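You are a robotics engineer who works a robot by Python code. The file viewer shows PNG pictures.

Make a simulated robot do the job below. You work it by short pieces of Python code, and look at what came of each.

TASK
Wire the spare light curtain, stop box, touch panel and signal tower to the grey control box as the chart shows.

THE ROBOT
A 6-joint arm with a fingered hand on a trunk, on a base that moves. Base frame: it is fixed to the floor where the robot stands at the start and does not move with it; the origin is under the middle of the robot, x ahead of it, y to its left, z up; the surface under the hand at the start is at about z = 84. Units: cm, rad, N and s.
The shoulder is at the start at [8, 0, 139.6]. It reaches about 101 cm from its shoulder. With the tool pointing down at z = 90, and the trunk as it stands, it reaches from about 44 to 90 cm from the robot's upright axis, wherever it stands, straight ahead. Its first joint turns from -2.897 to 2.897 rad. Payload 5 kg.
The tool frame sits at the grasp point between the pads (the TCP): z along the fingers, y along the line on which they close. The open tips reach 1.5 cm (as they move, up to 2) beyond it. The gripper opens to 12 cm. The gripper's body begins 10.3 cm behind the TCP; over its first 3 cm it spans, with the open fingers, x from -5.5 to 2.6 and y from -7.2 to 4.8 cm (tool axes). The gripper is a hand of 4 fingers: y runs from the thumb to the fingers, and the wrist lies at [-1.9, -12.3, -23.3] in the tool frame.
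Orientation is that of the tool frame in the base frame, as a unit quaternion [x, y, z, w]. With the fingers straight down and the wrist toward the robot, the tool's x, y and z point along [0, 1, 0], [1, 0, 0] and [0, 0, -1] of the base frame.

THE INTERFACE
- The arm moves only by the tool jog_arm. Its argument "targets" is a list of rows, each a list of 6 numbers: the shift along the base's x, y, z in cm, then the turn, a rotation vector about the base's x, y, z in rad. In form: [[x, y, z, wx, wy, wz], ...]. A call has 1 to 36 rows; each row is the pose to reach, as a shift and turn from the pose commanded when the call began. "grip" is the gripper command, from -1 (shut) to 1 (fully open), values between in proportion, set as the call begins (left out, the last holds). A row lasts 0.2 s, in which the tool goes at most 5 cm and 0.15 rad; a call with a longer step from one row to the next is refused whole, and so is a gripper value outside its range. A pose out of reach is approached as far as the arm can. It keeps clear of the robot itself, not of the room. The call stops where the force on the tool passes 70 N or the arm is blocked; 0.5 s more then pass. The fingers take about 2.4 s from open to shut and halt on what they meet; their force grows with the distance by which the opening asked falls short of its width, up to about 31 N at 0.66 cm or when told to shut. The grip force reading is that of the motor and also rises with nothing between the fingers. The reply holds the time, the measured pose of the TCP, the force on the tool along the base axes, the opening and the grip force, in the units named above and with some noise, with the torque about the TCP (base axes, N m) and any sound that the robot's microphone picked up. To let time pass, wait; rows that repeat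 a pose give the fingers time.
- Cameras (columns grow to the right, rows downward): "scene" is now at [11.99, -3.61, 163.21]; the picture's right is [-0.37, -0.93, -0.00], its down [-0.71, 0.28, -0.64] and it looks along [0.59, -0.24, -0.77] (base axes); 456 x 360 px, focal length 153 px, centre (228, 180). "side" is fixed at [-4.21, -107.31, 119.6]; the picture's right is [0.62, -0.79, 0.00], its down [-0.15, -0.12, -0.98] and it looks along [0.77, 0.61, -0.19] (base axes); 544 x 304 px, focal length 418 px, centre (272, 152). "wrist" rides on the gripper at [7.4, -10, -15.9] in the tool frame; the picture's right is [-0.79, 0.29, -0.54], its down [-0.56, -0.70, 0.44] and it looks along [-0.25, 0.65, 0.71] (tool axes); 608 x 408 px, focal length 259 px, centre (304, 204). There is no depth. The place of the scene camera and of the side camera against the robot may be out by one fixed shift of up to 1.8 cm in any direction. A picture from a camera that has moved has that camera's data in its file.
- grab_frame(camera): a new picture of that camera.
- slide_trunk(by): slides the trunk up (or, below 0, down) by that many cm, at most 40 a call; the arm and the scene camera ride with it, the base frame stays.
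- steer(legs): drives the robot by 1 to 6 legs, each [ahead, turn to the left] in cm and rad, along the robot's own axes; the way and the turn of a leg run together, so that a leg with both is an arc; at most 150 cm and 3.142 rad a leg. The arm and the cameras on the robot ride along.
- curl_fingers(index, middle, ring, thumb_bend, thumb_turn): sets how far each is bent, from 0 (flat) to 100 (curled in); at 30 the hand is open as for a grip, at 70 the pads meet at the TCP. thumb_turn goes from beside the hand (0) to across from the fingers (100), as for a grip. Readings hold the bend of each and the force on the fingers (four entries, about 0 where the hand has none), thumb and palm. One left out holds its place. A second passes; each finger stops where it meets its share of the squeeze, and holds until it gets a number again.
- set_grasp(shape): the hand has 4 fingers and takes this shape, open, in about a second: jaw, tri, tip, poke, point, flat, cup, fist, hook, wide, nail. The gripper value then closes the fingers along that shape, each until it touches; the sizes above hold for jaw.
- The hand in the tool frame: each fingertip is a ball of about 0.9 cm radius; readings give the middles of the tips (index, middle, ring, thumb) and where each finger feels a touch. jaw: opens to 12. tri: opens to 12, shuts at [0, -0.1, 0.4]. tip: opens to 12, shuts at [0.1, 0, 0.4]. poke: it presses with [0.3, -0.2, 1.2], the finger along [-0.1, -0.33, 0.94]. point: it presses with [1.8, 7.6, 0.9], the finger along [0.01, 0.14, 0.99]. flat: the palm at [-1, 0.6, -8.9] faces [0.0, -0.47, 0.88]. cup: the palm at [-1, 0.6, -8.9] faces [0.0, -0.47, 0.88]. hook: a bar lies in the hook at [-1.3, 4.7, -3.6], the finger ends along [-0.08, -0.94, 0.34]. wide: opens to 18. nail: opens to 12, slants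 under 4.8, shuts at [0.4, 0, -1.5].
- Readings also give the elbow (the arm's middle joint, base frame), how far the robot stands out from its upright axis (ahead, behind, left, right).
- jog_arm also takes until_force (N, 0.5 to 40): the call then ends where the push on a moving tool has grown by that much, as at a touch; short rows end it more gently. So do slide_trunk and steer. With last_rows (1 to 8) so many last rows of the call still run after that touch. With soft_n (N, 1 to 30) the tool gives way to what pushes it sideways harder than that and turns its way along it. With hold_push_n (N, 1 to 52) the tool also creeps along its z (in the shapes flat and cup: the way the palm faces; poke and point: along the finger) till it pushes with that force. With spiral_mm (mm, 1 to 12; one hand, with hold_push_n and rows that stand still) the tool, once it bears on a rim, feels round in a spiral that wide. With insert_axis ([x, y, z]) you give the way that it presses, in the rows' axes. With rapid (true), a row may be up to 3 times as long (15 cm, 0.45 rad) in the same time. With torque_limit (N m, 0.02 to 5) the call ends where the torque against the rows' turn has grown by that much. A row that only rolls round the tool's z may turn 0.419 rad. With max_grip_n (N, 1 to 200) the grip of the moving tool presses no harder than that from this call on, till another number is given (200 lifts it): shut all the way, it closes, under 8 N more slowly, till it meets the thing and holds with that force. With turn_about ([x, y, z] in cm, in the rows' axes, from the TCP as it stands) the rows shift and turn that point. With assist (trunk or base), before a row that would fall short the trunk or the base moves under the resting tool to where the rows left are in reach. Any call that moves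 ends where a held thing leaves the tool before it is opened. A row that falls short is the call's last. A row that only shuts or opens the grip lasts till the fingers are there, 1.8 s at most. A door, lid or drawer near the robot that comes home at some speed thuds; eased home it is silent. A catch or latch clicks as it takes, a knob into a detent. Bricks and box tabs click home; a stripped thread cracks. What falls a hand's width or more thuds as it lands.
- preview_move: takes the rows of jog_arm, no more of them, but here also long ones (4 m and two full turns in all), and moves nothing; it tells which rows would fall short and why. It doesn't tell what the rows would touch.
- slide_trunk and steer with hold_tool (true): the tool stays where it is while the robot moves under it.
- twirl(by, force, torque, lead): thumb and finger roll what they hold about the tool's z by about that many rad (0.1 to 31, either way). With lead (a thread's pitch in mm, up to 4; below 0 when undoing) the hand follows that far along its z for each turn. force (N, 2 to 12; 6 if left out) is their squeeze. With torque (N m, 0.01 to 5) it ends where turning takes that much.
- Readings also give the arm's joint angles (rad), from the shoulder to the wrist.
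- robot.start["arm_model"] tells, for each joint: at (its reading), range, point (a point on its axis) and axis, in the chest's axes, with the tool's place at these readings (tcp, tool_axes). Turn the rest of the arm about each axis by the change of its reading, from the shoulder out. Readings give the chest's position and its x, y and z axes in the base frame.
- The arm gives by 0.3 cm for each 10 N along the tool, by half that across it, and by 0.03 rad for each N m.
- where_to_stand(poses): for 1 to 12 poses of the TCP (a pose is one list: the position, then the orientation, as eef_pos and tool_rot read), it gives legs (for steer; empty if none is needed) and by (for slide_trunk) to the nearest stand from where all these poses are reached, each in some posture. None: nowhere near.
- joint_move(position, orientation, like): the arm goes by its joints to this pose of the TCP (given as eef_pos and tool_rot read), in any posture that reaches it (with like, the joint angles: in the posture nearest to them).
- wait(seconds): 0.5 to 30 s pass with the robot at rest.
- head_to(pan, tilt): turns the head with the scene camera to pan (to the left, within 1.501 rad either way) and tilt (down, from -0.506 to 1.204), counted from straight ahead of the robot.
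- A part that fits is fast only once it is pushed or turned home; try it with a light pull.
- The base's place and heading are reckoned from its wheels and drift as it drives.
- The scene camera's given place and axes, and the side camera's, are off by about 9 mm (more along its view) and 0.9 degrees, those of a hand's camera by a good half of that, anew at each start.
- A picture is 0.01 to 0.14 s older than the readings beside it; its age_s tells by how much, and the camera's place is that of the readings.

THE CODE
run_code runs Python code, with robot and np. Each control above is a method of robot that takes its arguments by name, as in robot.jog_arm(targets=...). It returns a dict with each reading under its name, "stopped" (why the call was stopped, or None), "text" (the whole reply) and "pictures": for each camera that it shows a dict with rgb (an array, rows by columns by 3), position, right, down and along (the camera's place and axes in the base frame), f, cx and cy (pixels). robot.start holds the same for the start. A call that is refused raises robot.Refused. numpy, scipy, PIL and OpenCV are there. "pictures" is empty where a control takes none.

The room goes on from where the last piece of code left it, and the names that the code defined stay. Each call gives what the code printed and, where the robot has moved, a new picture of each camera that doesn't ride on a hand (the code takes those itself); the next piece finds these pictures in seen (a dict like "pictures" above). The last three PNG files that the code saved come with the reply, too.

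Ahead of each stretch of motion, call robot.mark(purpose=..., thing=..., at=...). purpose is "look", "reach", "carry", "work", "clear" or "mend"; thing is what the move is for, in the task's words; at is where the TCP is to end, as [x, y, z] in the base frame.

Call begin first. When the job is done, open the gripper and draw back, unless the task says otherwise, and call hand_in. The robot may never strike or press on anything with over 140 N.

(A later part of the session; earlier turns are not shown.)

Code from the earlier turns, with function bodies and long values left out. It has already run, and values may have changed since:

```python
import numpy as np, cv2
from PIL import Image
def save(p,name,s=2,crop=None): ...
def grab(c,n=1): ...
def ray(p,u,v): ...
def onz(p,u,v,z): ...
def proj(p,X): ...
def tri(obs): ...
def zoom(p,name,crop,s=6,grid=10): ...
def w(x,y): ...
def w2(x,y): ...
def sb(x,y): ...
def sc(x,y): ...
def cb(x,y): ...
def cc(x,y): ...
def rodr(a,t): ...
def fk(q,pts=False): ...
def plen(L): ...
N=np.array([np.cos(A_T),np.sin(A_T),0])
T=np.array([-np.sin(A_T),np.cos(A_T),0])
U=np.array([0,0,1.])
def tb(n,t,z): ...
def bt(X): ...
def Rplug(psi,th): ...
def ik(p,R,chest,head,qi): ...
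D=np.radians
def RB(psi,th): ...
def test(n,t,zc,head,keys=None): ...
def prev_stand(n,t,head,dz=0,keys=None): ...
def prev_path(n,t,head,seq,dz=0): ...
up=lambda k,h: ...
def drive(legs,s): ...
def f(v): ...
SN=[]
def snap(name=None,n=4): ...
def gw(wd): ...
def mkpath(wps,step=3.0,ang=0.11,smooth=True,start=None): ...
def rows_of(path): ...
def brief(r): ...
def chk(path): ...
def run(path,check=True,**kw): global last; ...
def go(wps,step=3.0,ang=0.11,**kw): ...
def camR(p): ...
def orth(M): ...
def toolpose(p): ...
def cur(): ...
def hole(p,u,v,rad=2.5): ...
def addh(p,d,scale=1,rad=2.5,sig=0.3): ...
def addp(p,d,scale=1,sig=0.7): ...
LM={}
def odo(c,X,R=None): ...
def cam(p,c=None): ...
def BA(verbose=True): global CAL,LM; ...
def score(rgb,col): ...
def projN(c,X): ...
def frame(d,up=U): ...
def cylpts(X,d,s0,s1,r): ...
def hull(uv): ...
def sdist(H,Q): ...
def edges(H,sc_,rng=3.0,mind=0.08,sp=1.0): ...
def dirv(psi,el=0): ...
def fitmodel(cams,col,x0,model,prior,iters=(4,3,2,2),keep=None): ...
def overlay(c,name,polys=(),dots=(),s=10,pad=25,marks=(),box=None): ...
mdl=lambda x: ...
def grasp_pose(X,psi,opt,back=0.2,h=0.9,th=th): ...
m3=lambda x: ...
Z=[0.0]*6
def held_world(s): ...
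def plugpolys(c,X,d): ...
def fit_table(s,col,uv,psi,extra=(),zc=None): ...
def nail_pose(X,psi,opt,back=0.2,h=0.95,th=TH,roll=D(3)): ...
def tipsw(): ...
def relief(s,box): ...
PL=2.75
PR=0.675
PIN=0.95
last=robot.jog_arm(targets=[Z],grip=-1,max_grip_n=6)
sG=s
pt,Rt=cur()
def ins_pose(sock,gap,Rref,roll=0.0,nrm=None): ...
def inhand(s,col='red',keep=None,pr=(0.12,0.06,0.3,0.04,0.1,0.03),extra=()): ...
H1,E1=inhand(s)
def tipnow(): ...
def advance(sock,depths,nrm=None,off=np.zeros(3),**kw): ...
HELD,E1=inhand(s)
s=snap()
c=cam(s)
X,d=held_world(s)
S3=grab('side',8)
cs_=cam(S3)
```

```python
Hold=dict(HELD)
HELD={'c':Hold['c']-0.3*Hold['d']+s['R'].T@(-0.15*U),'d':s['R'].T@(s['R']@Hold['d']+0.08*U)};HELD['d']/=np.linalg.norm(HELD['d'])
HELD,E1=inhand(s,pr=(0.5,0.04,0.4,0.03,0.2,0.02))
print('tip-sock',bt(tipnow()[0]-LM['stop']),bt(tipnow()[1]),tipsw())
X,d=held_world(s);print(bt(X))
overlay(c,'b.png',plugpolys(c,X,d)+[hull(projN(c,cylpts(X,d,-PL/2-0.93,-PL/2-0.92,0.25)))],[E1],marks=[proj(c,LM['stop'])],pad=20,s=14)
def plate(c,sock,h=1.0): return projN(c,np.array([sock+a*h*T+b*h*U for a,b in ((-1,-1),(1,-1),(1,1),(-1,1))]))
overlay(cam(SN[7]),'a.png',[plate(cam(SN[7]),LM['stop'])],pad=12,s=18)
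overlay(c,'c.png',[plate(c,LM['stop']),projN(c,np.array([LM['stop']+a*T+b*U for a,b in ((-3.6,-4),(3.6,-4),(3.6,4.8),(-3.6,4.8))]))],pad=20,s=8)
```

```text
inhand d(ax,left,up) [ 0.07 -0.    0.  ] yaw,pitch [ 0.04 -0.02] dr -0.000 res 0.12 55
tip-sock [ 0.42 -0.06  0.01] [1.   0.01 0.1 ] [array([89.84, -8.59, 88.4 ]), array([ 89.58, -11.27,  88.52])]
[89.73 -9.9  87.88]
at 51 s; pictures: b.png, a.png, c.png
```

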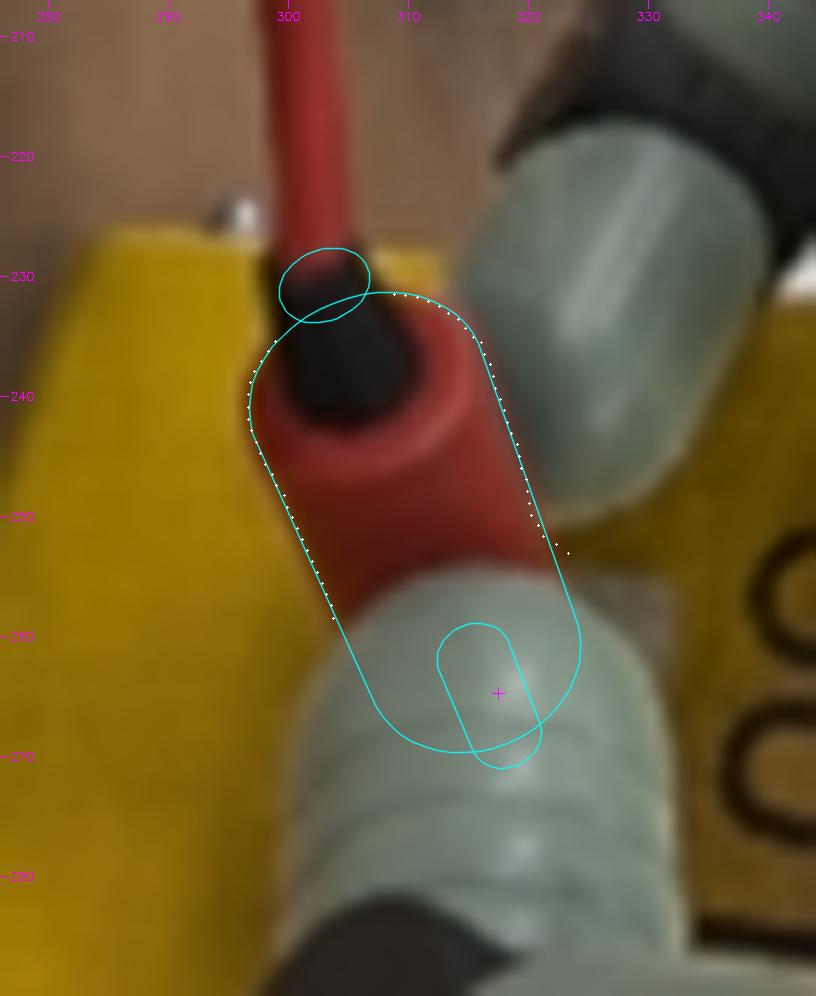

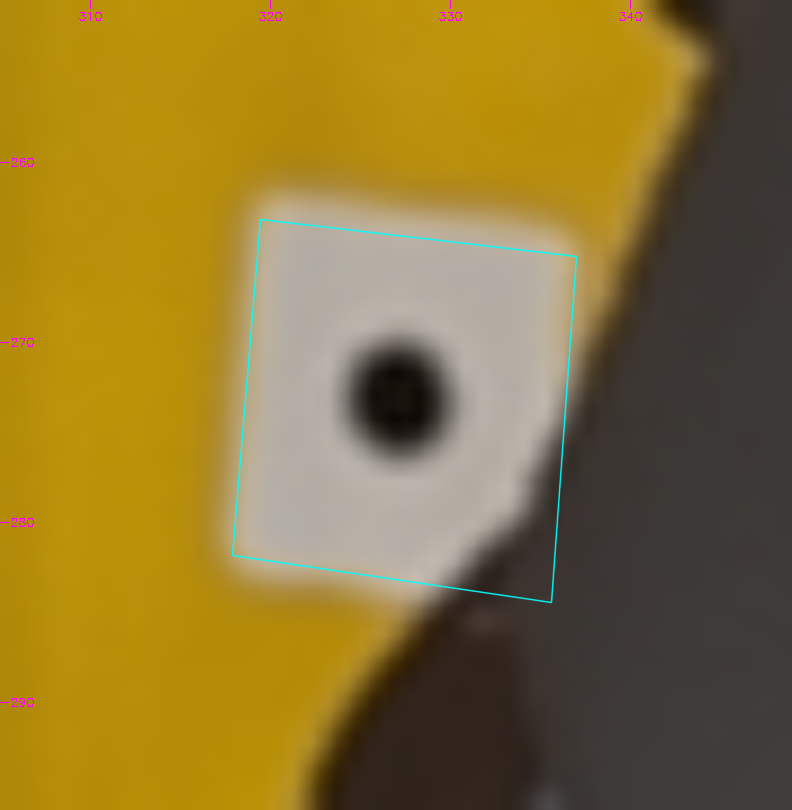

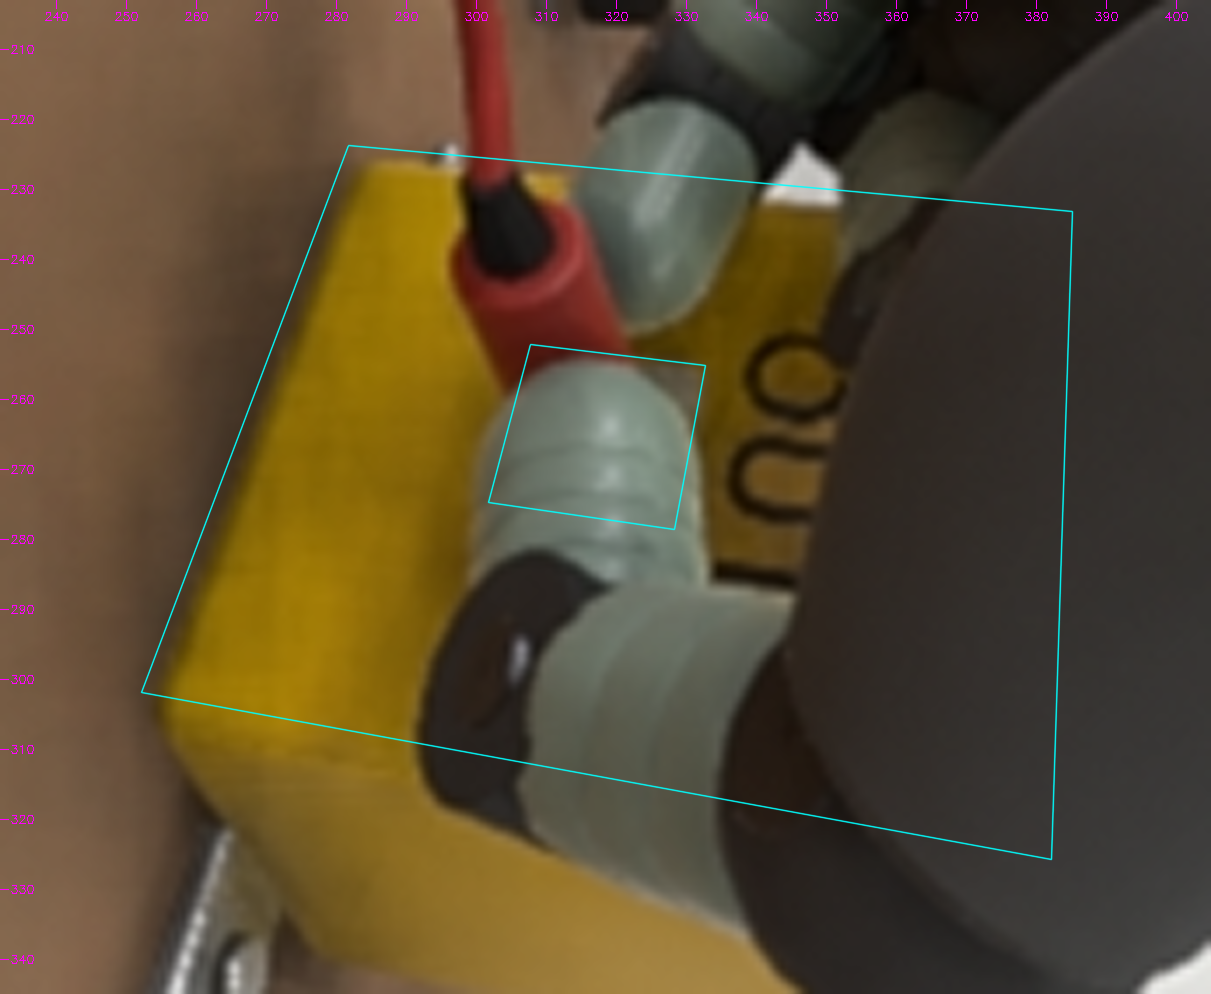

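```python
def nudge(dn=0,dt=0,dz=0,n=2,hold=2,**kw):
    global last
    v=tb(dn,dt,dz);rows=[[float(a) for a in v*(i+1)/n]+[0,0,0] for i in range(n)];rows+=[rows[-1]]*hold
    last=robot.jog_arm(targets=rows,**kw);brief(last)
    if 'mean force' in last: print('    meanF(tab)',bt(np.array(last['mean force'])))
def look(col='red',sock='stop',pr=(0.3,0.04,0.3,0.03,0.15,0.02),name='b.png',pad=22):
    global HELD,s,c
    s=snap();c=cam(s);HELD,E=inhand(s,col,pr=pr);X,d=held_world(s)
    print('tip-sock',bt(X+(PL/2+PIN)*d-LM[sock]),'dir',bt(d),'centre-pinch',bt(X)-np.mean(tipsw(),0))
    overlay(c,name,plugpolys(c,X,d),[E],marks=[proj(c,LM[sock])],pad=pad,s=11)
nudge(dz=0.24)
look()
```

```text
t 51.6 stopped None tcp(tab) [91.15 -9.54 87.81] F(tab) [-3.05  0.94 -0.4 ] M [0.0, -0.01, 0.0] w 0.59 gf 5.5 ff [5.4, 0.0, 0.0, 0.0, 4.8, 0.0]
    mean force: [-2.06, 1.05, -0.86]
    fingertips: [[0.48, 1.12, -1.35], [-1.09, -0.29, -6.86], [-3.36, -0.54, -7.69], [0.38, -1.59, -1.64]]
    touch: [[0.54, 0.54, -0.83], -, -, [0.37, -0.81, -0.95]]
    joints allow a turn about the tool's z of: [1.047, -1.745]
    meanF(tab) [-2.26  0.48 -0.86]
inhand d(ax,left,up) [-0.06  0.    0.01] yaw,pitch [-0.04 -4.78] dr -0.003 res 0.14 53
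tip-sock [ 0.45 -0.03 -0.07] dir [1.   0.01 0.01] centre-pinch [-0.08  0.05 -0.59]
at 52 s; pictures: scene, side, b.png
```

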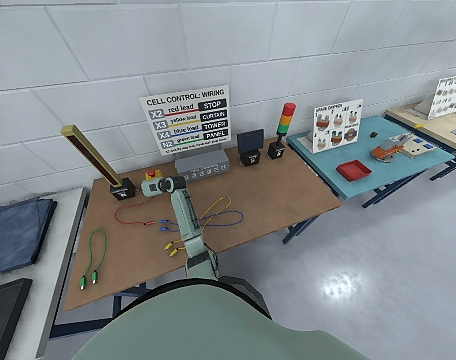

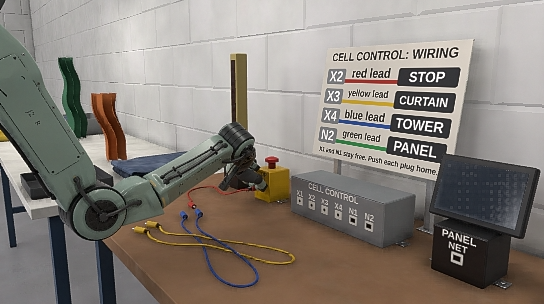

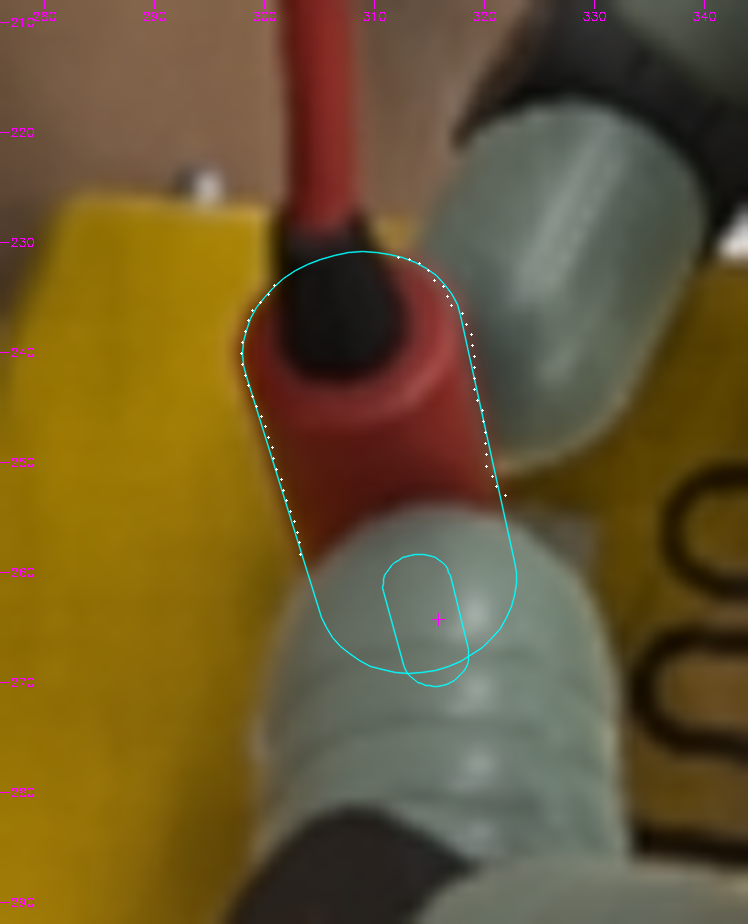

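```python
nudge(dn=0.3,dz=0.06,n=3,hold=2,until_force=4)
look()
```

```text
t 52.8 stopped None tcp(tab) [91.32 -9.58 87.94] F(tab) [-4.09  0.97 -0.1 ] M [0.02, -0.02, 0.01] w 0.61 gf 6.2 ff [5.8, 0.0, 0.7, 0.1, 4.5, 0.0]
    mean force: [-3.19, 1.95, 0.1]
    fingertips: [[0.48, 1.12, -1.35], [-1.09, -0.29, -6.86], [-3.36, -0.54, -7.69], [0.38, -1.59, -1.64]]
    touch: [[0.52, 0.55, -0.74], -, [-3.66, 2.02, -3.34], [0.55, -0.9, -0.76]]
    joints allow a turn about the tool's z of: [1.047, -1.745]
    meanF(tab) [-3.59  1.05  0.1 ]
inhand d(ax,left,up) [-0.27  0.   -0.21] yaw,pitch [0.04 1.98] dr -0.004 res 0.13 61
tip-sock [ 0.49  0.02 -0.05] dir [1.   0.01 0.05] centre-pinch [-0.34  0.05 -0.8 ]
at 53 s; pictures: scene, side, b.png
```

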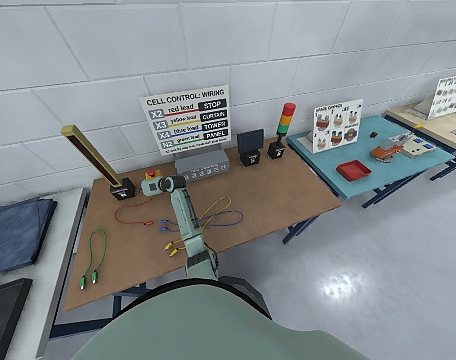

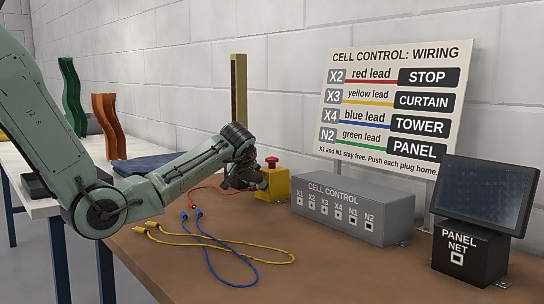

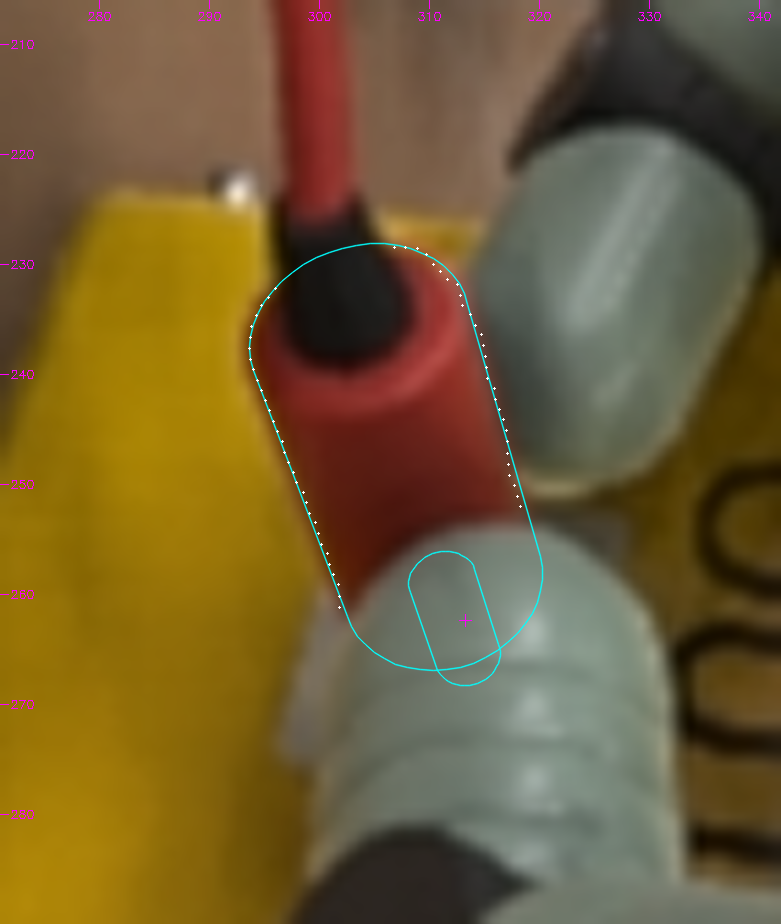

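```python
Xp,dp=held_world(s)
nudge(dn=-0.1,n=1,hold=2,grip=gw(2.1))
s=snap();c=cam(s)
overlay(c,'b.png',plugpolys(c,Xp,dp),marks=[proj(c,LM['stop'])],pad=40,s=9)
print(tipsw())
S3=grab('side',8);cs_=cam(S3)
overlay(cs_,'c.png',plugpolys(cs_,Xp,dp),marks=[proj(cs_,LM['stop'])],s=18,pad=22)
```

```text
t 53.9 stopped None tcp(tab) [91.28 -9.63 87.91] F(tab) [-0.7  -0.09  0.8 ] M [0.05, -0.1, 0.05] w 1.96 gf 0.0 ff [0.0, 0.0, 2.0, 0.0, 0.1, 0.1]
    mean force: [-0.92, 0.47, 1.44]
    fingertips: [[0.42, 1.85, -1.43], [-1.13, -0.38, -6.48], [-3.29, -0.76, -7.4], [0.3, -2.14, -1.67]]
    touch: [-, -, [-3.66, 2.31, -3.31], -]
    joints allow a turn about the tool's z of: [1.047, -1.745]
    meanF(tab) [-1.01  0.21  1.44]
[array([90.06, -7.91, 88.8 ]), array([ 89.9 , -11.9 ,  88.85])]
at 54 s; pictures: scene, side, b.png, c.png
```

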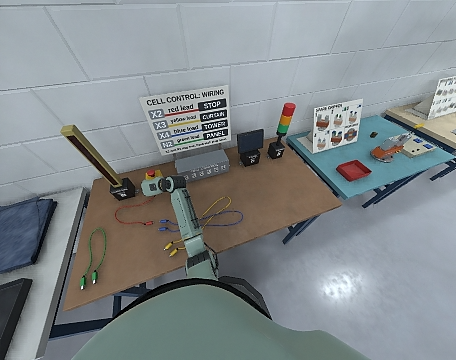

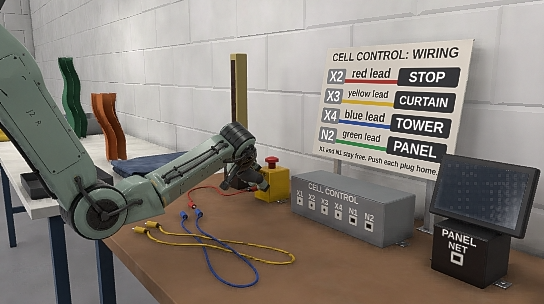

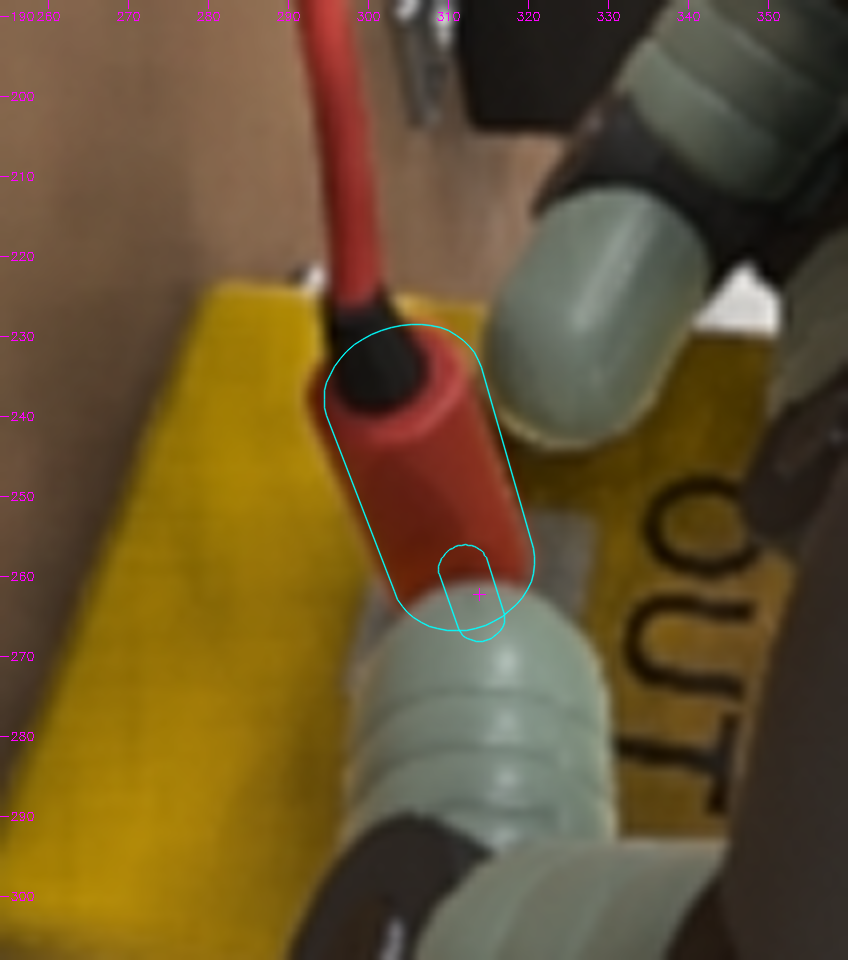

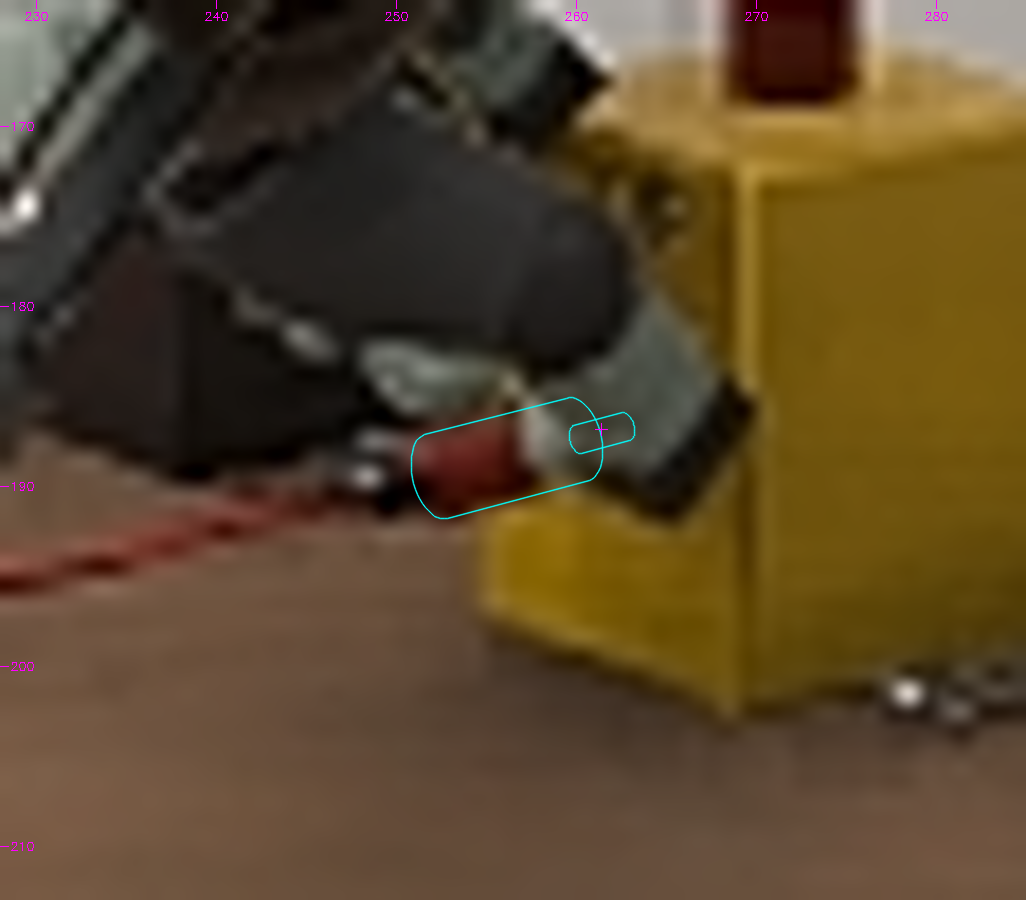

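```python
def fit_seated(s,col,sock,depth=0.5,pitch=D(4),side=None,nrm=None):
    nrm=N if nrm is None else nrm
    c=cam(s);_,a,b=frame(nrm)
    def pose(x):
        d=nrm+x[1]*a+x[2]*b;d/=np.linalg.norm(d)
        return LM[sock]+x[3]*a+x[4]*b+(x[0]-PIN-PL/2)*d,d
    m=lambda x:cylpts(*pose(x),-PL/2,PL/2,PR+x[5])
    x0=np.array([depth,0,pitch,0,0,0.])
    x,Es,e=fitmodel([c]+([cam(side)] if side else []),col,x0,m,lambda y:3*(y-x0)/np.array([0.5,0.03,0.12,0.05,0.06,0.03]),iters=(4,3,2))
    X,d=pose(x);print('seated depth %.2f'%x[0],'yaw,pitch',np.degrees(x[1:3]),'off',x[3:5],'dr %.3f res %.2f'%(x[5],e),len(Es[0]))
    return X,d,Es[0],x[0]
X,d,E,dep=fit_seated(s,'red','stop')
def pinchw(): return tb(*np.mean(tipsw(),0))
tgt=X-0.6*d
dv=bt(tgt-pinchw());print('move',dv)
p,R=cur()
run([(p+tb(dv[0]*0.6,dv[1]*0.5,dv[2]*0.2),R),(p+tb(dv[0],dv[1],dv[2]*0.7),R),(p+tb(*dv),R)],check=False)
s=snap();c=cam(s);X,d,E,dep=fit_seated(s,'red','stop');print('left',bt(X-0.6*d-pinchw()))
overlay(c,'b.png',plugpolys(c,X,d),[E],marks=[proj(c,LM['stop'])]+[proj(c,tb(*a)) for a in tipsw()],pad=25,s=10)
```

```text
seated depth 0.20 yaw,pitch [3.91 3.03] off [ 0.   -0.07] dr -0.011 res 0.23 86
move [-1.07 -0.11 -0.94]
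t 54.9 stopped None tcp(tab) [90.55 -9.69 86.99] F(tab) [-0.22  1.18  0.1 ] M [0.04, 0.02, -0.03] w 2.19 gf 0.1 ff [0.0, 0.0, 0.0, 0.0, 0.0, 0.0]
    fingertips: [[0.4, 1.95, -1.45], [-1.13, -0.46, -5.53], [-3.34, -0.82, -6.54], [0.3, -1.99, -1.75]]
    joints allow a turn about the tool's z of: [1.047, -1.745]
seated depth 0.56 yaw,pitch [-0.48  4.19] off [-0.   -0.21] dr 0.001 res 0.35 66
left [ 0.23  0.06 -0.11]
at 55 s; pictures: scene, side, b.png
```

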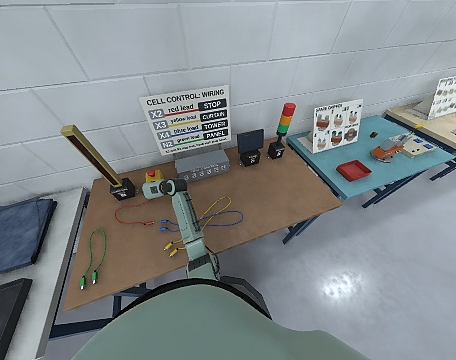

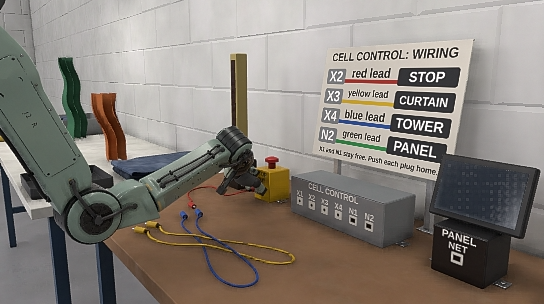

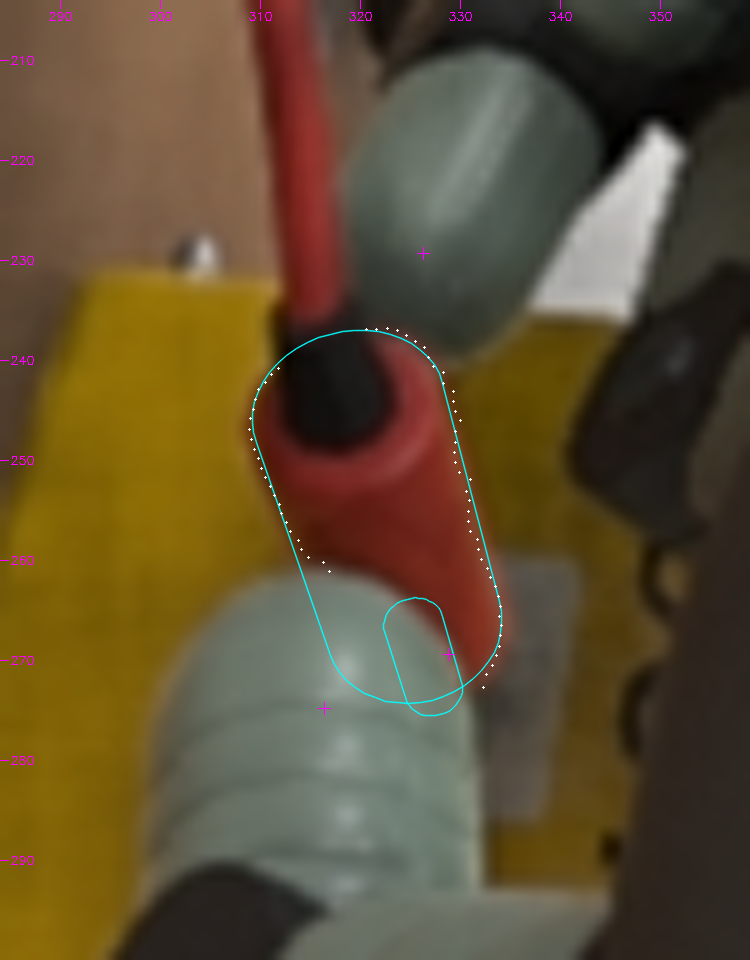

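```python
last=robot.jog_arm(targets=[Z],grip=-1,max_grip_n=20);brief(last)
s0=snap();print(tipsw())
nudge(dz=0.15,dn=0.0,n=1,hold=0)
nudge(dn=0.9,n=7,hold=2,until_force=14)
s=snap();c=cam(s);print(tipsw(),relief(s0,(309,232,326,252)),relief(s,(305,228,326,252)))
Xh=LM['stop']-PL/2*N
im1=overlay(cam(s0),None,plugpolys(cam(s0),X,d),box=(290,205,360,295),s=8)
im2=overlay(c,None,plugpolys(c,Xh,N),box=(290,205,360,295),s=8)
Image.fromarray(np.hstack([im1,im2])).save('a.png')
```

```text
t 56.0 stopped None tcp(tab) [90.57 -9.61 86.95] F(tab) [1.69 0.66 0.  ] M [0.0, 0.04, -0.01] w 1.08 gf 19.8 ff [9.9, 0.0, 0.1, 0.0, 8.9, 0.0]
    mean force: [0.21, -0.03, 0.0]
    fingertips: [[0.49, 1.27, -1.48], [-1.14, -0.54, -5.84], [-3.35, -0.75, -6.83], [0.26, -1.44, -1.81]]
    touch: [[0.17, 0.59, -1.29], -, -, [0.29, -0.72, -1.71]]
    joints allow a turn about the tool's z of: [1.047, -1.745]
[array([89.05, -8.69, 87.83]), array([ 88.93, -11.41,  88.09])]
t 56.9 stopped None tcp(tab) [90.37 -9.65 86.97] F(tab) [-1.3   2.13 -1.5 ] M [-0.03, 0.02, 0.04] w 0.73 gf 19.8 ff [20.5, 0.0, 0.0, 0.0, 17.4, 0.0]
    fingertips: [[0.5, 1.23, -1.41], [-1.01, -0.41, -6.81], [-3.35, -0.67, -7.56], [0.2, -1.51, -1.69]]
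    touch: [[0.16, 0.61, -1.04], -, -, [0.29, -0.84, -1.41]]
    joints allow a turn about the tool's z of: [1.047, -1.745]
t 58.8 stopped None tcp(tab) [90.83 -9.43 86.97] F(tab) [-13.78   1.15  -1.4 ] M [-0.03, -0.09, 0.02] w 0.88 gf 19.9 ff [21.6, 0.1, 0.0, 0.0, 20.2, 0.1]
    mean force: [-11.99, 5.0, -1.34]
    fingertips: [[0.55, 1.17, -1.57], [-1.1, -0.3, -7.07], [-3.28, -0.49, -7.72], [0.37, -1.53, -1.83]]
    touch: [[0.17, 0.44, -1.16], -, -, [0.29, -0.86, -1.32]]
    joints allow a turn about the tool's z of: [1.047, -1.745]
    meanF(tab) [-12.88   1.7   -1.34]
[array([89.26, -8.44, 87.86]), array([ 89.16, -11.15,  88.03])] [315.87 242.21] [316.74 240.2 ]
at 59 s; pictures: scene, side, a.png
```

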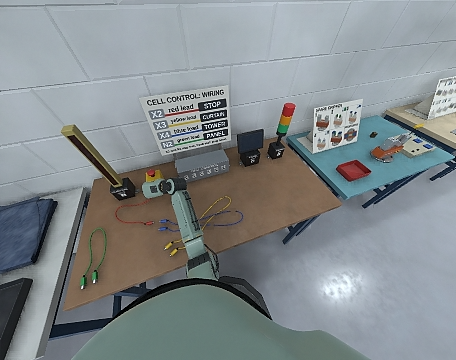

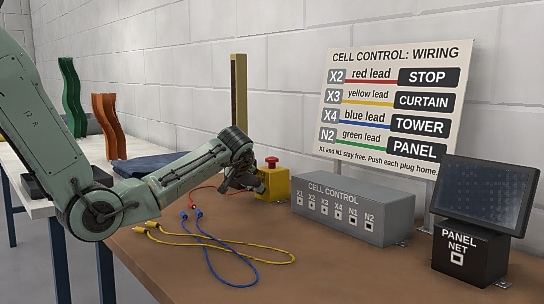

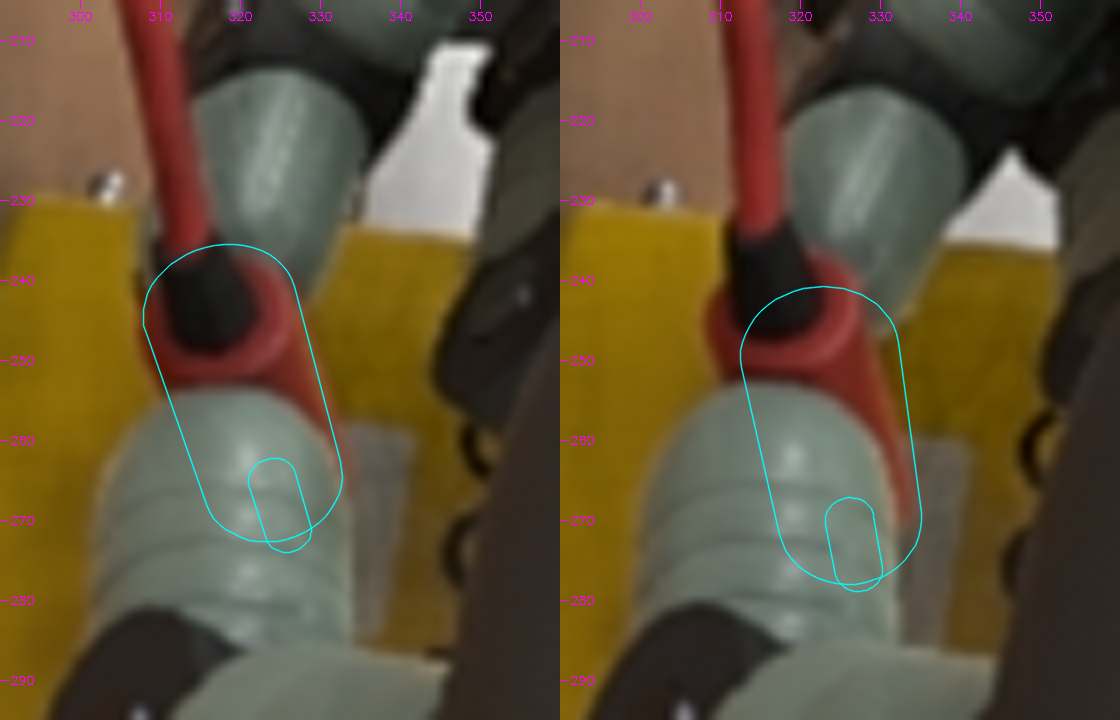

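```python
nudge(dz=0.3,dt=-0.22,n=3,hold=2)
s=snap();c=cam(s);print(tipsw(),relief(s,(305,228,326,252)))
im2=overlay(c,'a.png',plugpolys(c,Xh,N),box=(290,205,360,295),s=10)
print(last['text'][-300:])
```

```text
t 59.9 stopped None tcp(tab) [90.75 -9.63 87.12] F(tab) [-11.51   6.94  -4.  ] M [-0.06, -0.03, 0.04] w 0.89 gf 19.8 ff [23.9, 0.1, 0.0, 0.0, 17.1, 0.1]
    mean force: [-9.16, 8.88, -3.43]
    fingertips: [[0.55, 1.17, -1.57], [-1.1, -0.3, -7.07], [-3.28, -0.49, -7.72], [0.42, -1.52, -1.68]]
    touch: [[0.11, 0.6, -1.16], -, -, [0.27, -0.76, -1.49]]
    joints allow a turn about the tool's z of: [1.047, -1.745]
    meanF(tab) [-11.16   6.19  -3.43]
[array([89.25, -8.59, 87.98]), array([ 89.23, -11.29,  88.02])] [318.35 240.78]
1.047, -1.745]
trunk travel left (down, up): [-60.6, 23.4]
robot x, y, heading: [10.7, -29.64, -0.231]
stands out: [74.6, 29.6, 33.8, 33.8]
chest position: [10.62, -29.85, 132.69]
chest axes: [[0.9739, -0.2272, 0.0006], [0.2272, 0.9739, -0.0009], [-0.0004, 0.001, 1.0]]
head pan, tilt: [-0.38, 0.876]
at 60 s; pictures: scene, side, a.png
```

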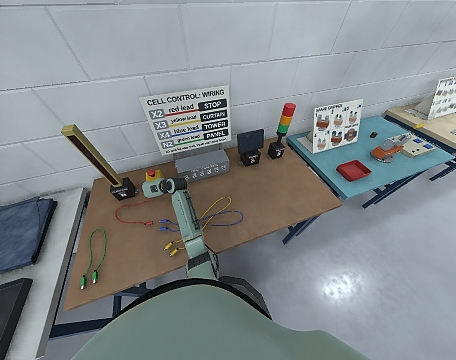

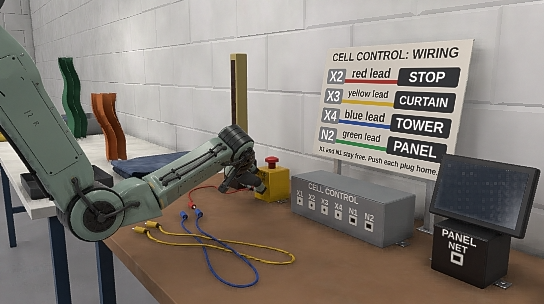

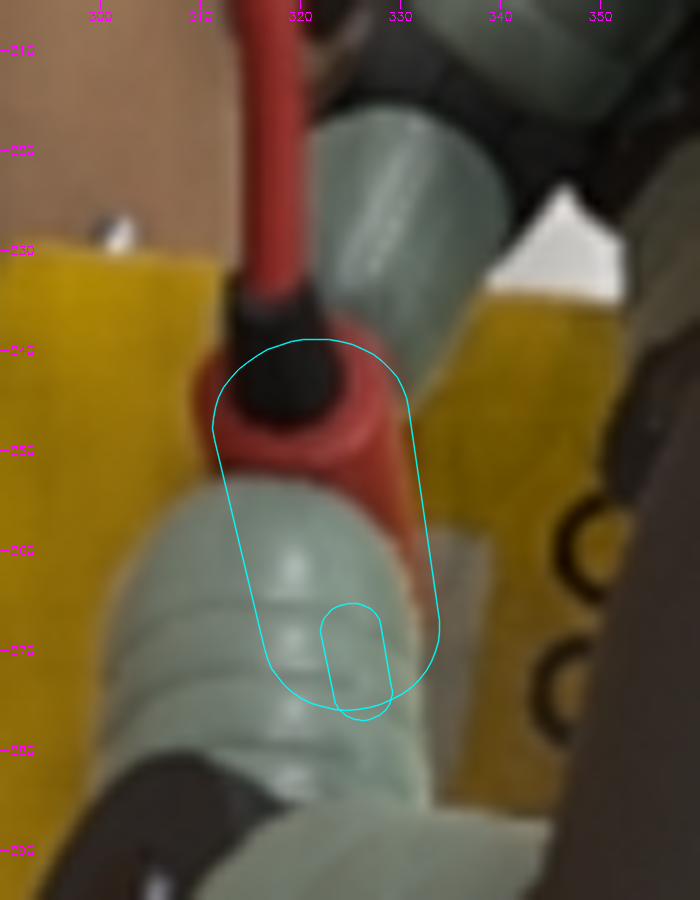

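```python
nudge(dz=-0.12,dt=0.15,n=1,hold=2,grip=-1,max_grip_n=28)
print(tipsw())
nudge(dn=0.45,dt=-0.06,n=4,hold=2)
s=snap();c=cam(s);print(tipsw(),relief(s,(305,228,326,252)))
im2=overlay(c,'a.png',plugpolys(c,Xh,N)+[plate(c,LM['stop'])],box=(290,205,360,295),s=10)
S3=grab('side',8);cs_=cam(S3)
overlay(cs_,'c.png',plugpolys(cs_,Xh,N),marks=[proj(cs_,LM['stop'])],s=22,pad=16)
```

```text
t 60.8 stopped None tcp(tab) [90.87 -9.7  87.08] F(tab) [-8.23  2.86 -0.6 ] M [-0.07, -0.04, -0.01] w 0.88 gf 28.2 ff [25.8, 0.0, 0.0, 0.0, 24.5, 0.0]
    mean force: [-8.21, 4.93, -1.34]
    fingertips: [[0.6, 1.2, -1.47], [-1.1, -0.3, -7.07], [-3.28, -0.49, -7.72], [0.4, -1.55, -1.75]]
    touch: [[0.23, 0.6, -1.15], -, -, [0.23, -0.71, -1.22]]
    joints allow a turn about the tool's z of: [1.047, -1.745]
    meanF(tab) [-9.21  2.62 -1.34]
[array([89.42, -8.59, 87.89]), array([ 89.32, -11.36,  88.09])]
t 62.2 stopped None tcp(tab) [91.21 -9.77 87.05] F(tab) [-14.49   1.89  -0.8 ] M [-0.08, -0.19, 0.08] w 0.88 gf 27.9 ff [26.0, 0.0, 2.5, 0.0, 25.4, 0.0]
    mean force: [-13.16, 5.46, -0.77]
    fingertips: [[0.6, 1.2, -1.47], [-1.1, -0.3, -7.07], [-3.28, -0.56, -7.78], [0.4, -1.55, -1.75]]
    touch: [[0.21, 0.56, -1.13], -, [-4.42, 2.15, -3.58], [0.17, -0.71, -1.26]]
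    joints allow a turn about the tool's z of: [1.047, -1.745]
    heard: snap
    meanF(tab) [-14.13   1.84  -0.77]
[array([89.73, -8.56, 87.9 ]), array([ 89.63, -11.33,  88.1 ])] [318.06 240.7 ]
at 62 s; pictures: scene, side, a.png, c.png
```

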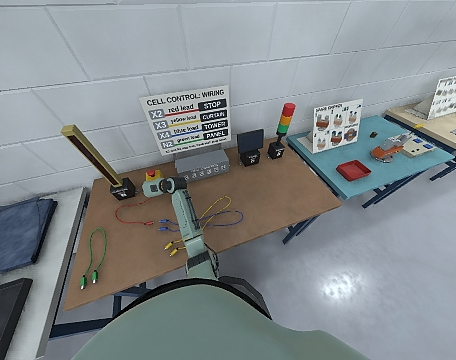

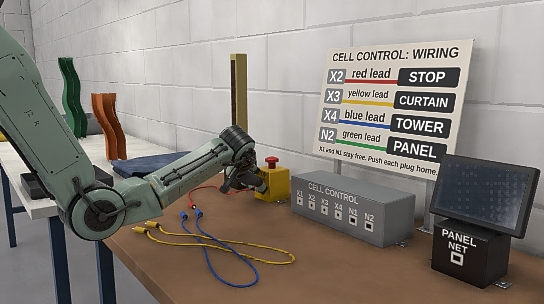

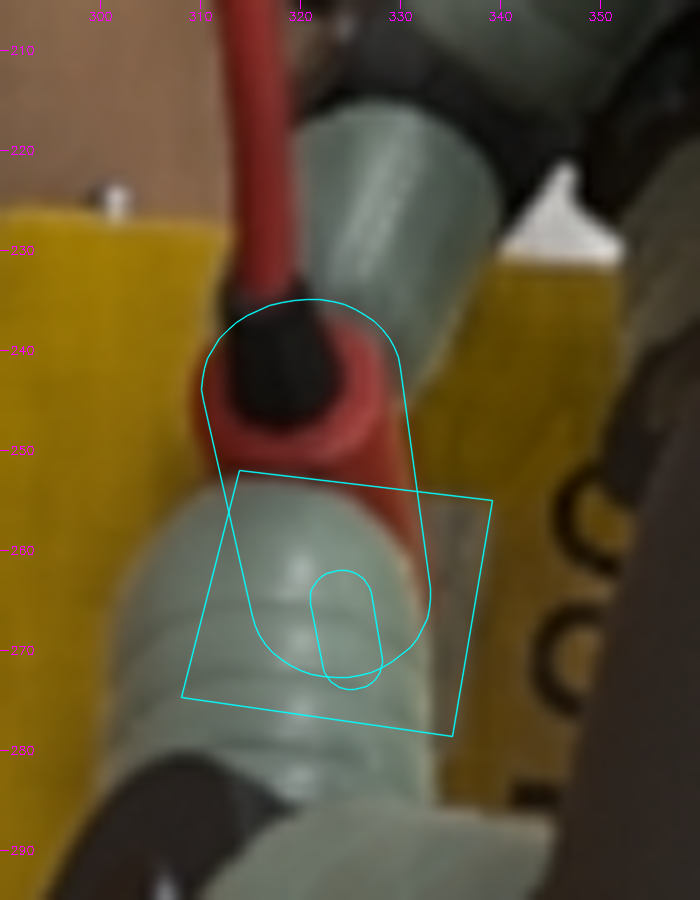

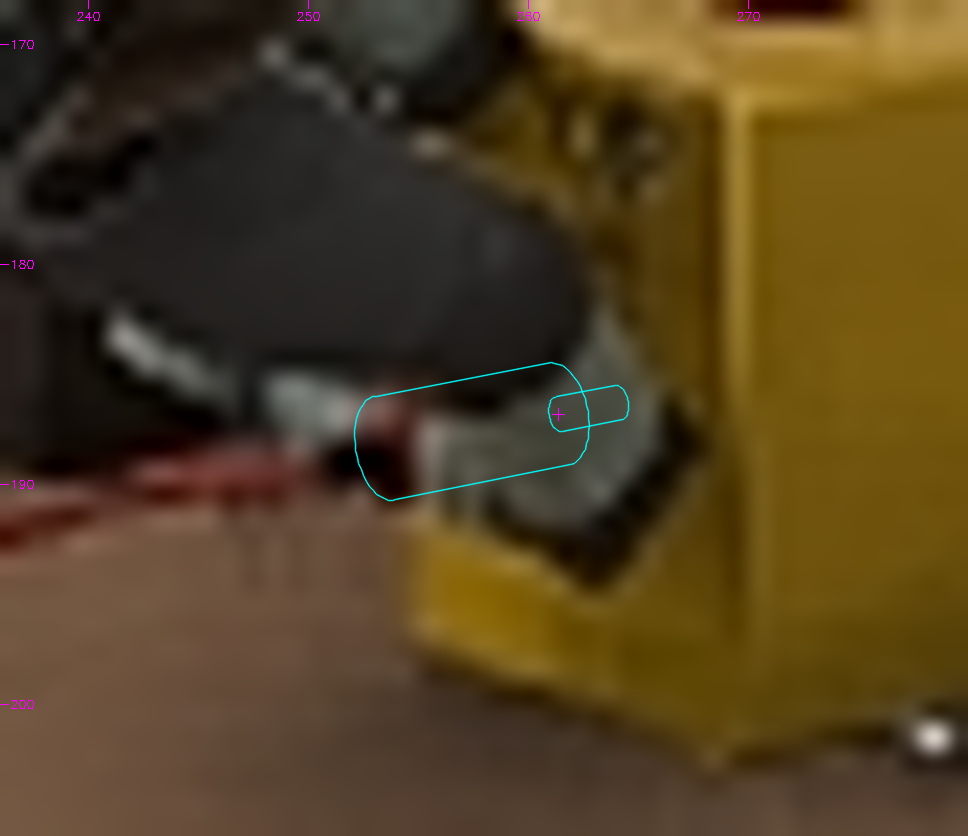

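```python
nudge(dn=-0.5,n=2,hold=2)
print(tipsw())
f=bt(np.array(last['mean force']))[0]
if f<1.5:
    nudge(dn=-min(0.25,(2.8-f)/28),n=1,hold=2);print(tipsw())
```

```text
t 63.1 stopped None tcp(tab) [91.17 -9.81 87.07] F(tab) [-3.56  3.6  -2.8 ] M [-0.05, -0.04, 0.05] w 0.8 gf 27.7 ff [25.2, 0.0, 0.7, 0.0, 23.3, 0.1]
    mean force: [-3.09, 5.08, -2.14]
    fingertips: [[0.6, 1.2, -1.47], [-1.1, -0.3, -7.07], [-3.32, -0.52, -7.77], [0.43, -1.5, -1.69]]
    touch: [[0.23, 0.59, -1.07], -, [-4.39, 2.11, -3.56], [0.17, -0.77, -1.44]]
    joints allow a turn about the tool's z of: [1.047, -1.745]
    meanF(tab) [-4.31  4.1  -2.14]
[array([89.7 , -8.49, 87.86]), array([ 89.62, -11.19,  88.01])]
t 63.8 stopped None tcp(tab) [91.11 -9.84 87.17] F(tab) [-1.64  3.39 -1.9 ] M [-0.04, 0.08, 0.03] w 0.73 gf 27.8 ff [27.0, 0.0, 0.0, 0.1, 22.5, 0.0]
    mean force: [0.06, 4.26, -2.35]
    fingertips: [[0.51, 1.34, -1.47], [-1.1, -0.3, -7.07], [-3.32, -0.52, -7.77], [0.33, -1.41, -1.64]]
    touch: [[0.09, 0.61, -1.05], -, -, [0.18, -0.66, -1.38]]
    joints allow a turn about the tool's z of: [1.047, -1.745]
    meanF(tab) [-1.05  4.13 -2.35]
[array([89.64, -8.5 , 88.07]), array([ 89.61, -11.26,  88.19])]
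at 64 s; pictures: scene, side
```

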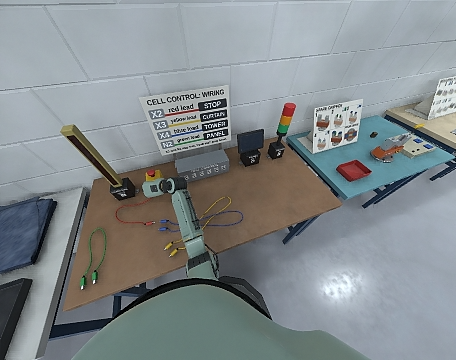

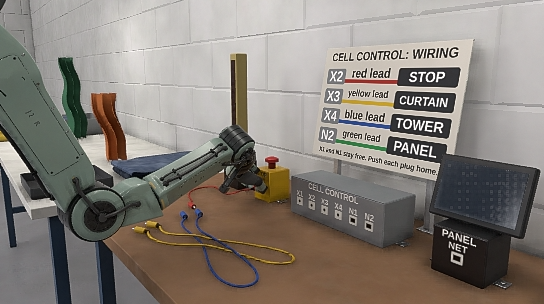

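```python
nudge(dn=-0.3,dt=0.14,dz=-0.08,n=2,hold=2);print(tipsw())
```

```text
t 64.7 stopped None tcp(tab) [91.07 -9.8  87.15] F(tab) [5.06 1.99 0.8 ] M [0.02, 0.06, 0.03] w 0.66 gf 28.2 ff [24.1, 0.1, 0.0, 0.1, 22.0, 0.0]
    mean force: [4.16, 1.13, -0.39]
    fingertips: [[0.49, 1.1, -1.44], [-1.1, -0.3, -7.07], [-3.32, -0.52, -7.77], [0.26, -1.4, -1.71]]
    touch: [[0.06, 0.56, -1.02], -, -, [0.11, -0.72, -1.39]]
    joints allow a turn about the tool's z of: [1.047, -1.745]
    meanF(tab) [ 3.72  2.17 -0.39]
[array([89.52, -8.66, 87.84]), array([ 89.45, -11.17,  88.07])]
at 65 s; pictures: scene, side
```

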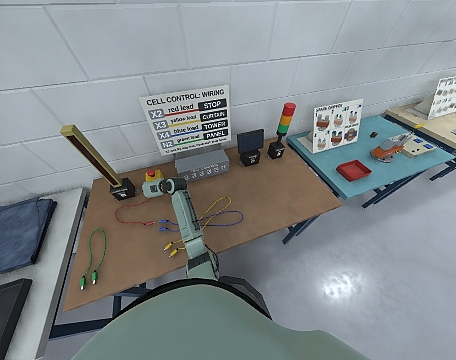

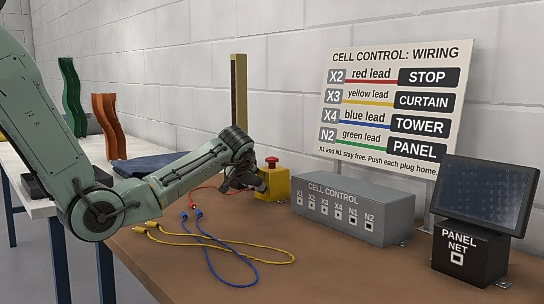

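```python
p,R=cur()
robot.mark(purpose="clear",thing="red lead's first plug",at=(p+tb(-6,1,6)).tolist())
last=robot.jog_arm(targets=[[*map(float,tb(0.2,0,0)),0,0,0]],grip=gw(2.3));brief(last)
sR=snap()
go([(p+tb(-1.0,0,2.2),R),(tb(81,-6,93.5),RB(D(-55),D(42)))],step=2.0)
robot.mark(purpose="reach",thing="red lead's second plug",at=tb(73.4,-3.2,85.3).tolist())
last=robot.set_grasp(shape='tip')
s=snap('a.png');c=cam(s)
overlay(cam(sR),'b.png',plugpolys(cam(sR),Xh,N),pad=25)
S3=grab('side',8);cs_=cam(S3)
overlay(cs_,'c.png',plugpolys(cs_,Xh,N),box=(170,160,290,225),s=11)
```

```text
t 65.4 stopped None tcp(tab) [90.94 -9.75 87.25] F(tab) [-1.02 -0.07  0.1 ] M [-0.04, -0.01, -0.03] w 0.91 gf 0.0 ff [1.0, 0.0, 0.0, 0.1, 1.0, 0.0]
    fingertips: [[0.51, 1.4, -1.35], [-1.1, -0.3, -7.07], [-3.32, -0.52, -7.77], [0.21, -1.53, -1.66]]
    touch: [[0.43, 0.6, -1.49], -, -, [0.33, -0.73, -1.6]]
    joints allow a turn about the tool's z of: [1.047, -1.745]
t 67.9 stopped None tcp(tab) [80.73 -5.9  93.46] F(tab) [-0.74 -0.72 -0.1 ] M [-0.01, 0.03, 0.01] w 2.38 gf 0.0 ff [0.1, 0.1, 0.1, 0.0, 0.0, 0.0]
    fingertips: [[0.37, 2.03, -1.44], [-1.13, -0.4, -5.6], [-3.29, -0.79, -6.46], [0.37, -2.2, -1.65]]
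    joints allow a turn about the tool's z of: [2.269, -1.047]
at 69 s; pictures: scene, side, a.png, b.png, c.png
```

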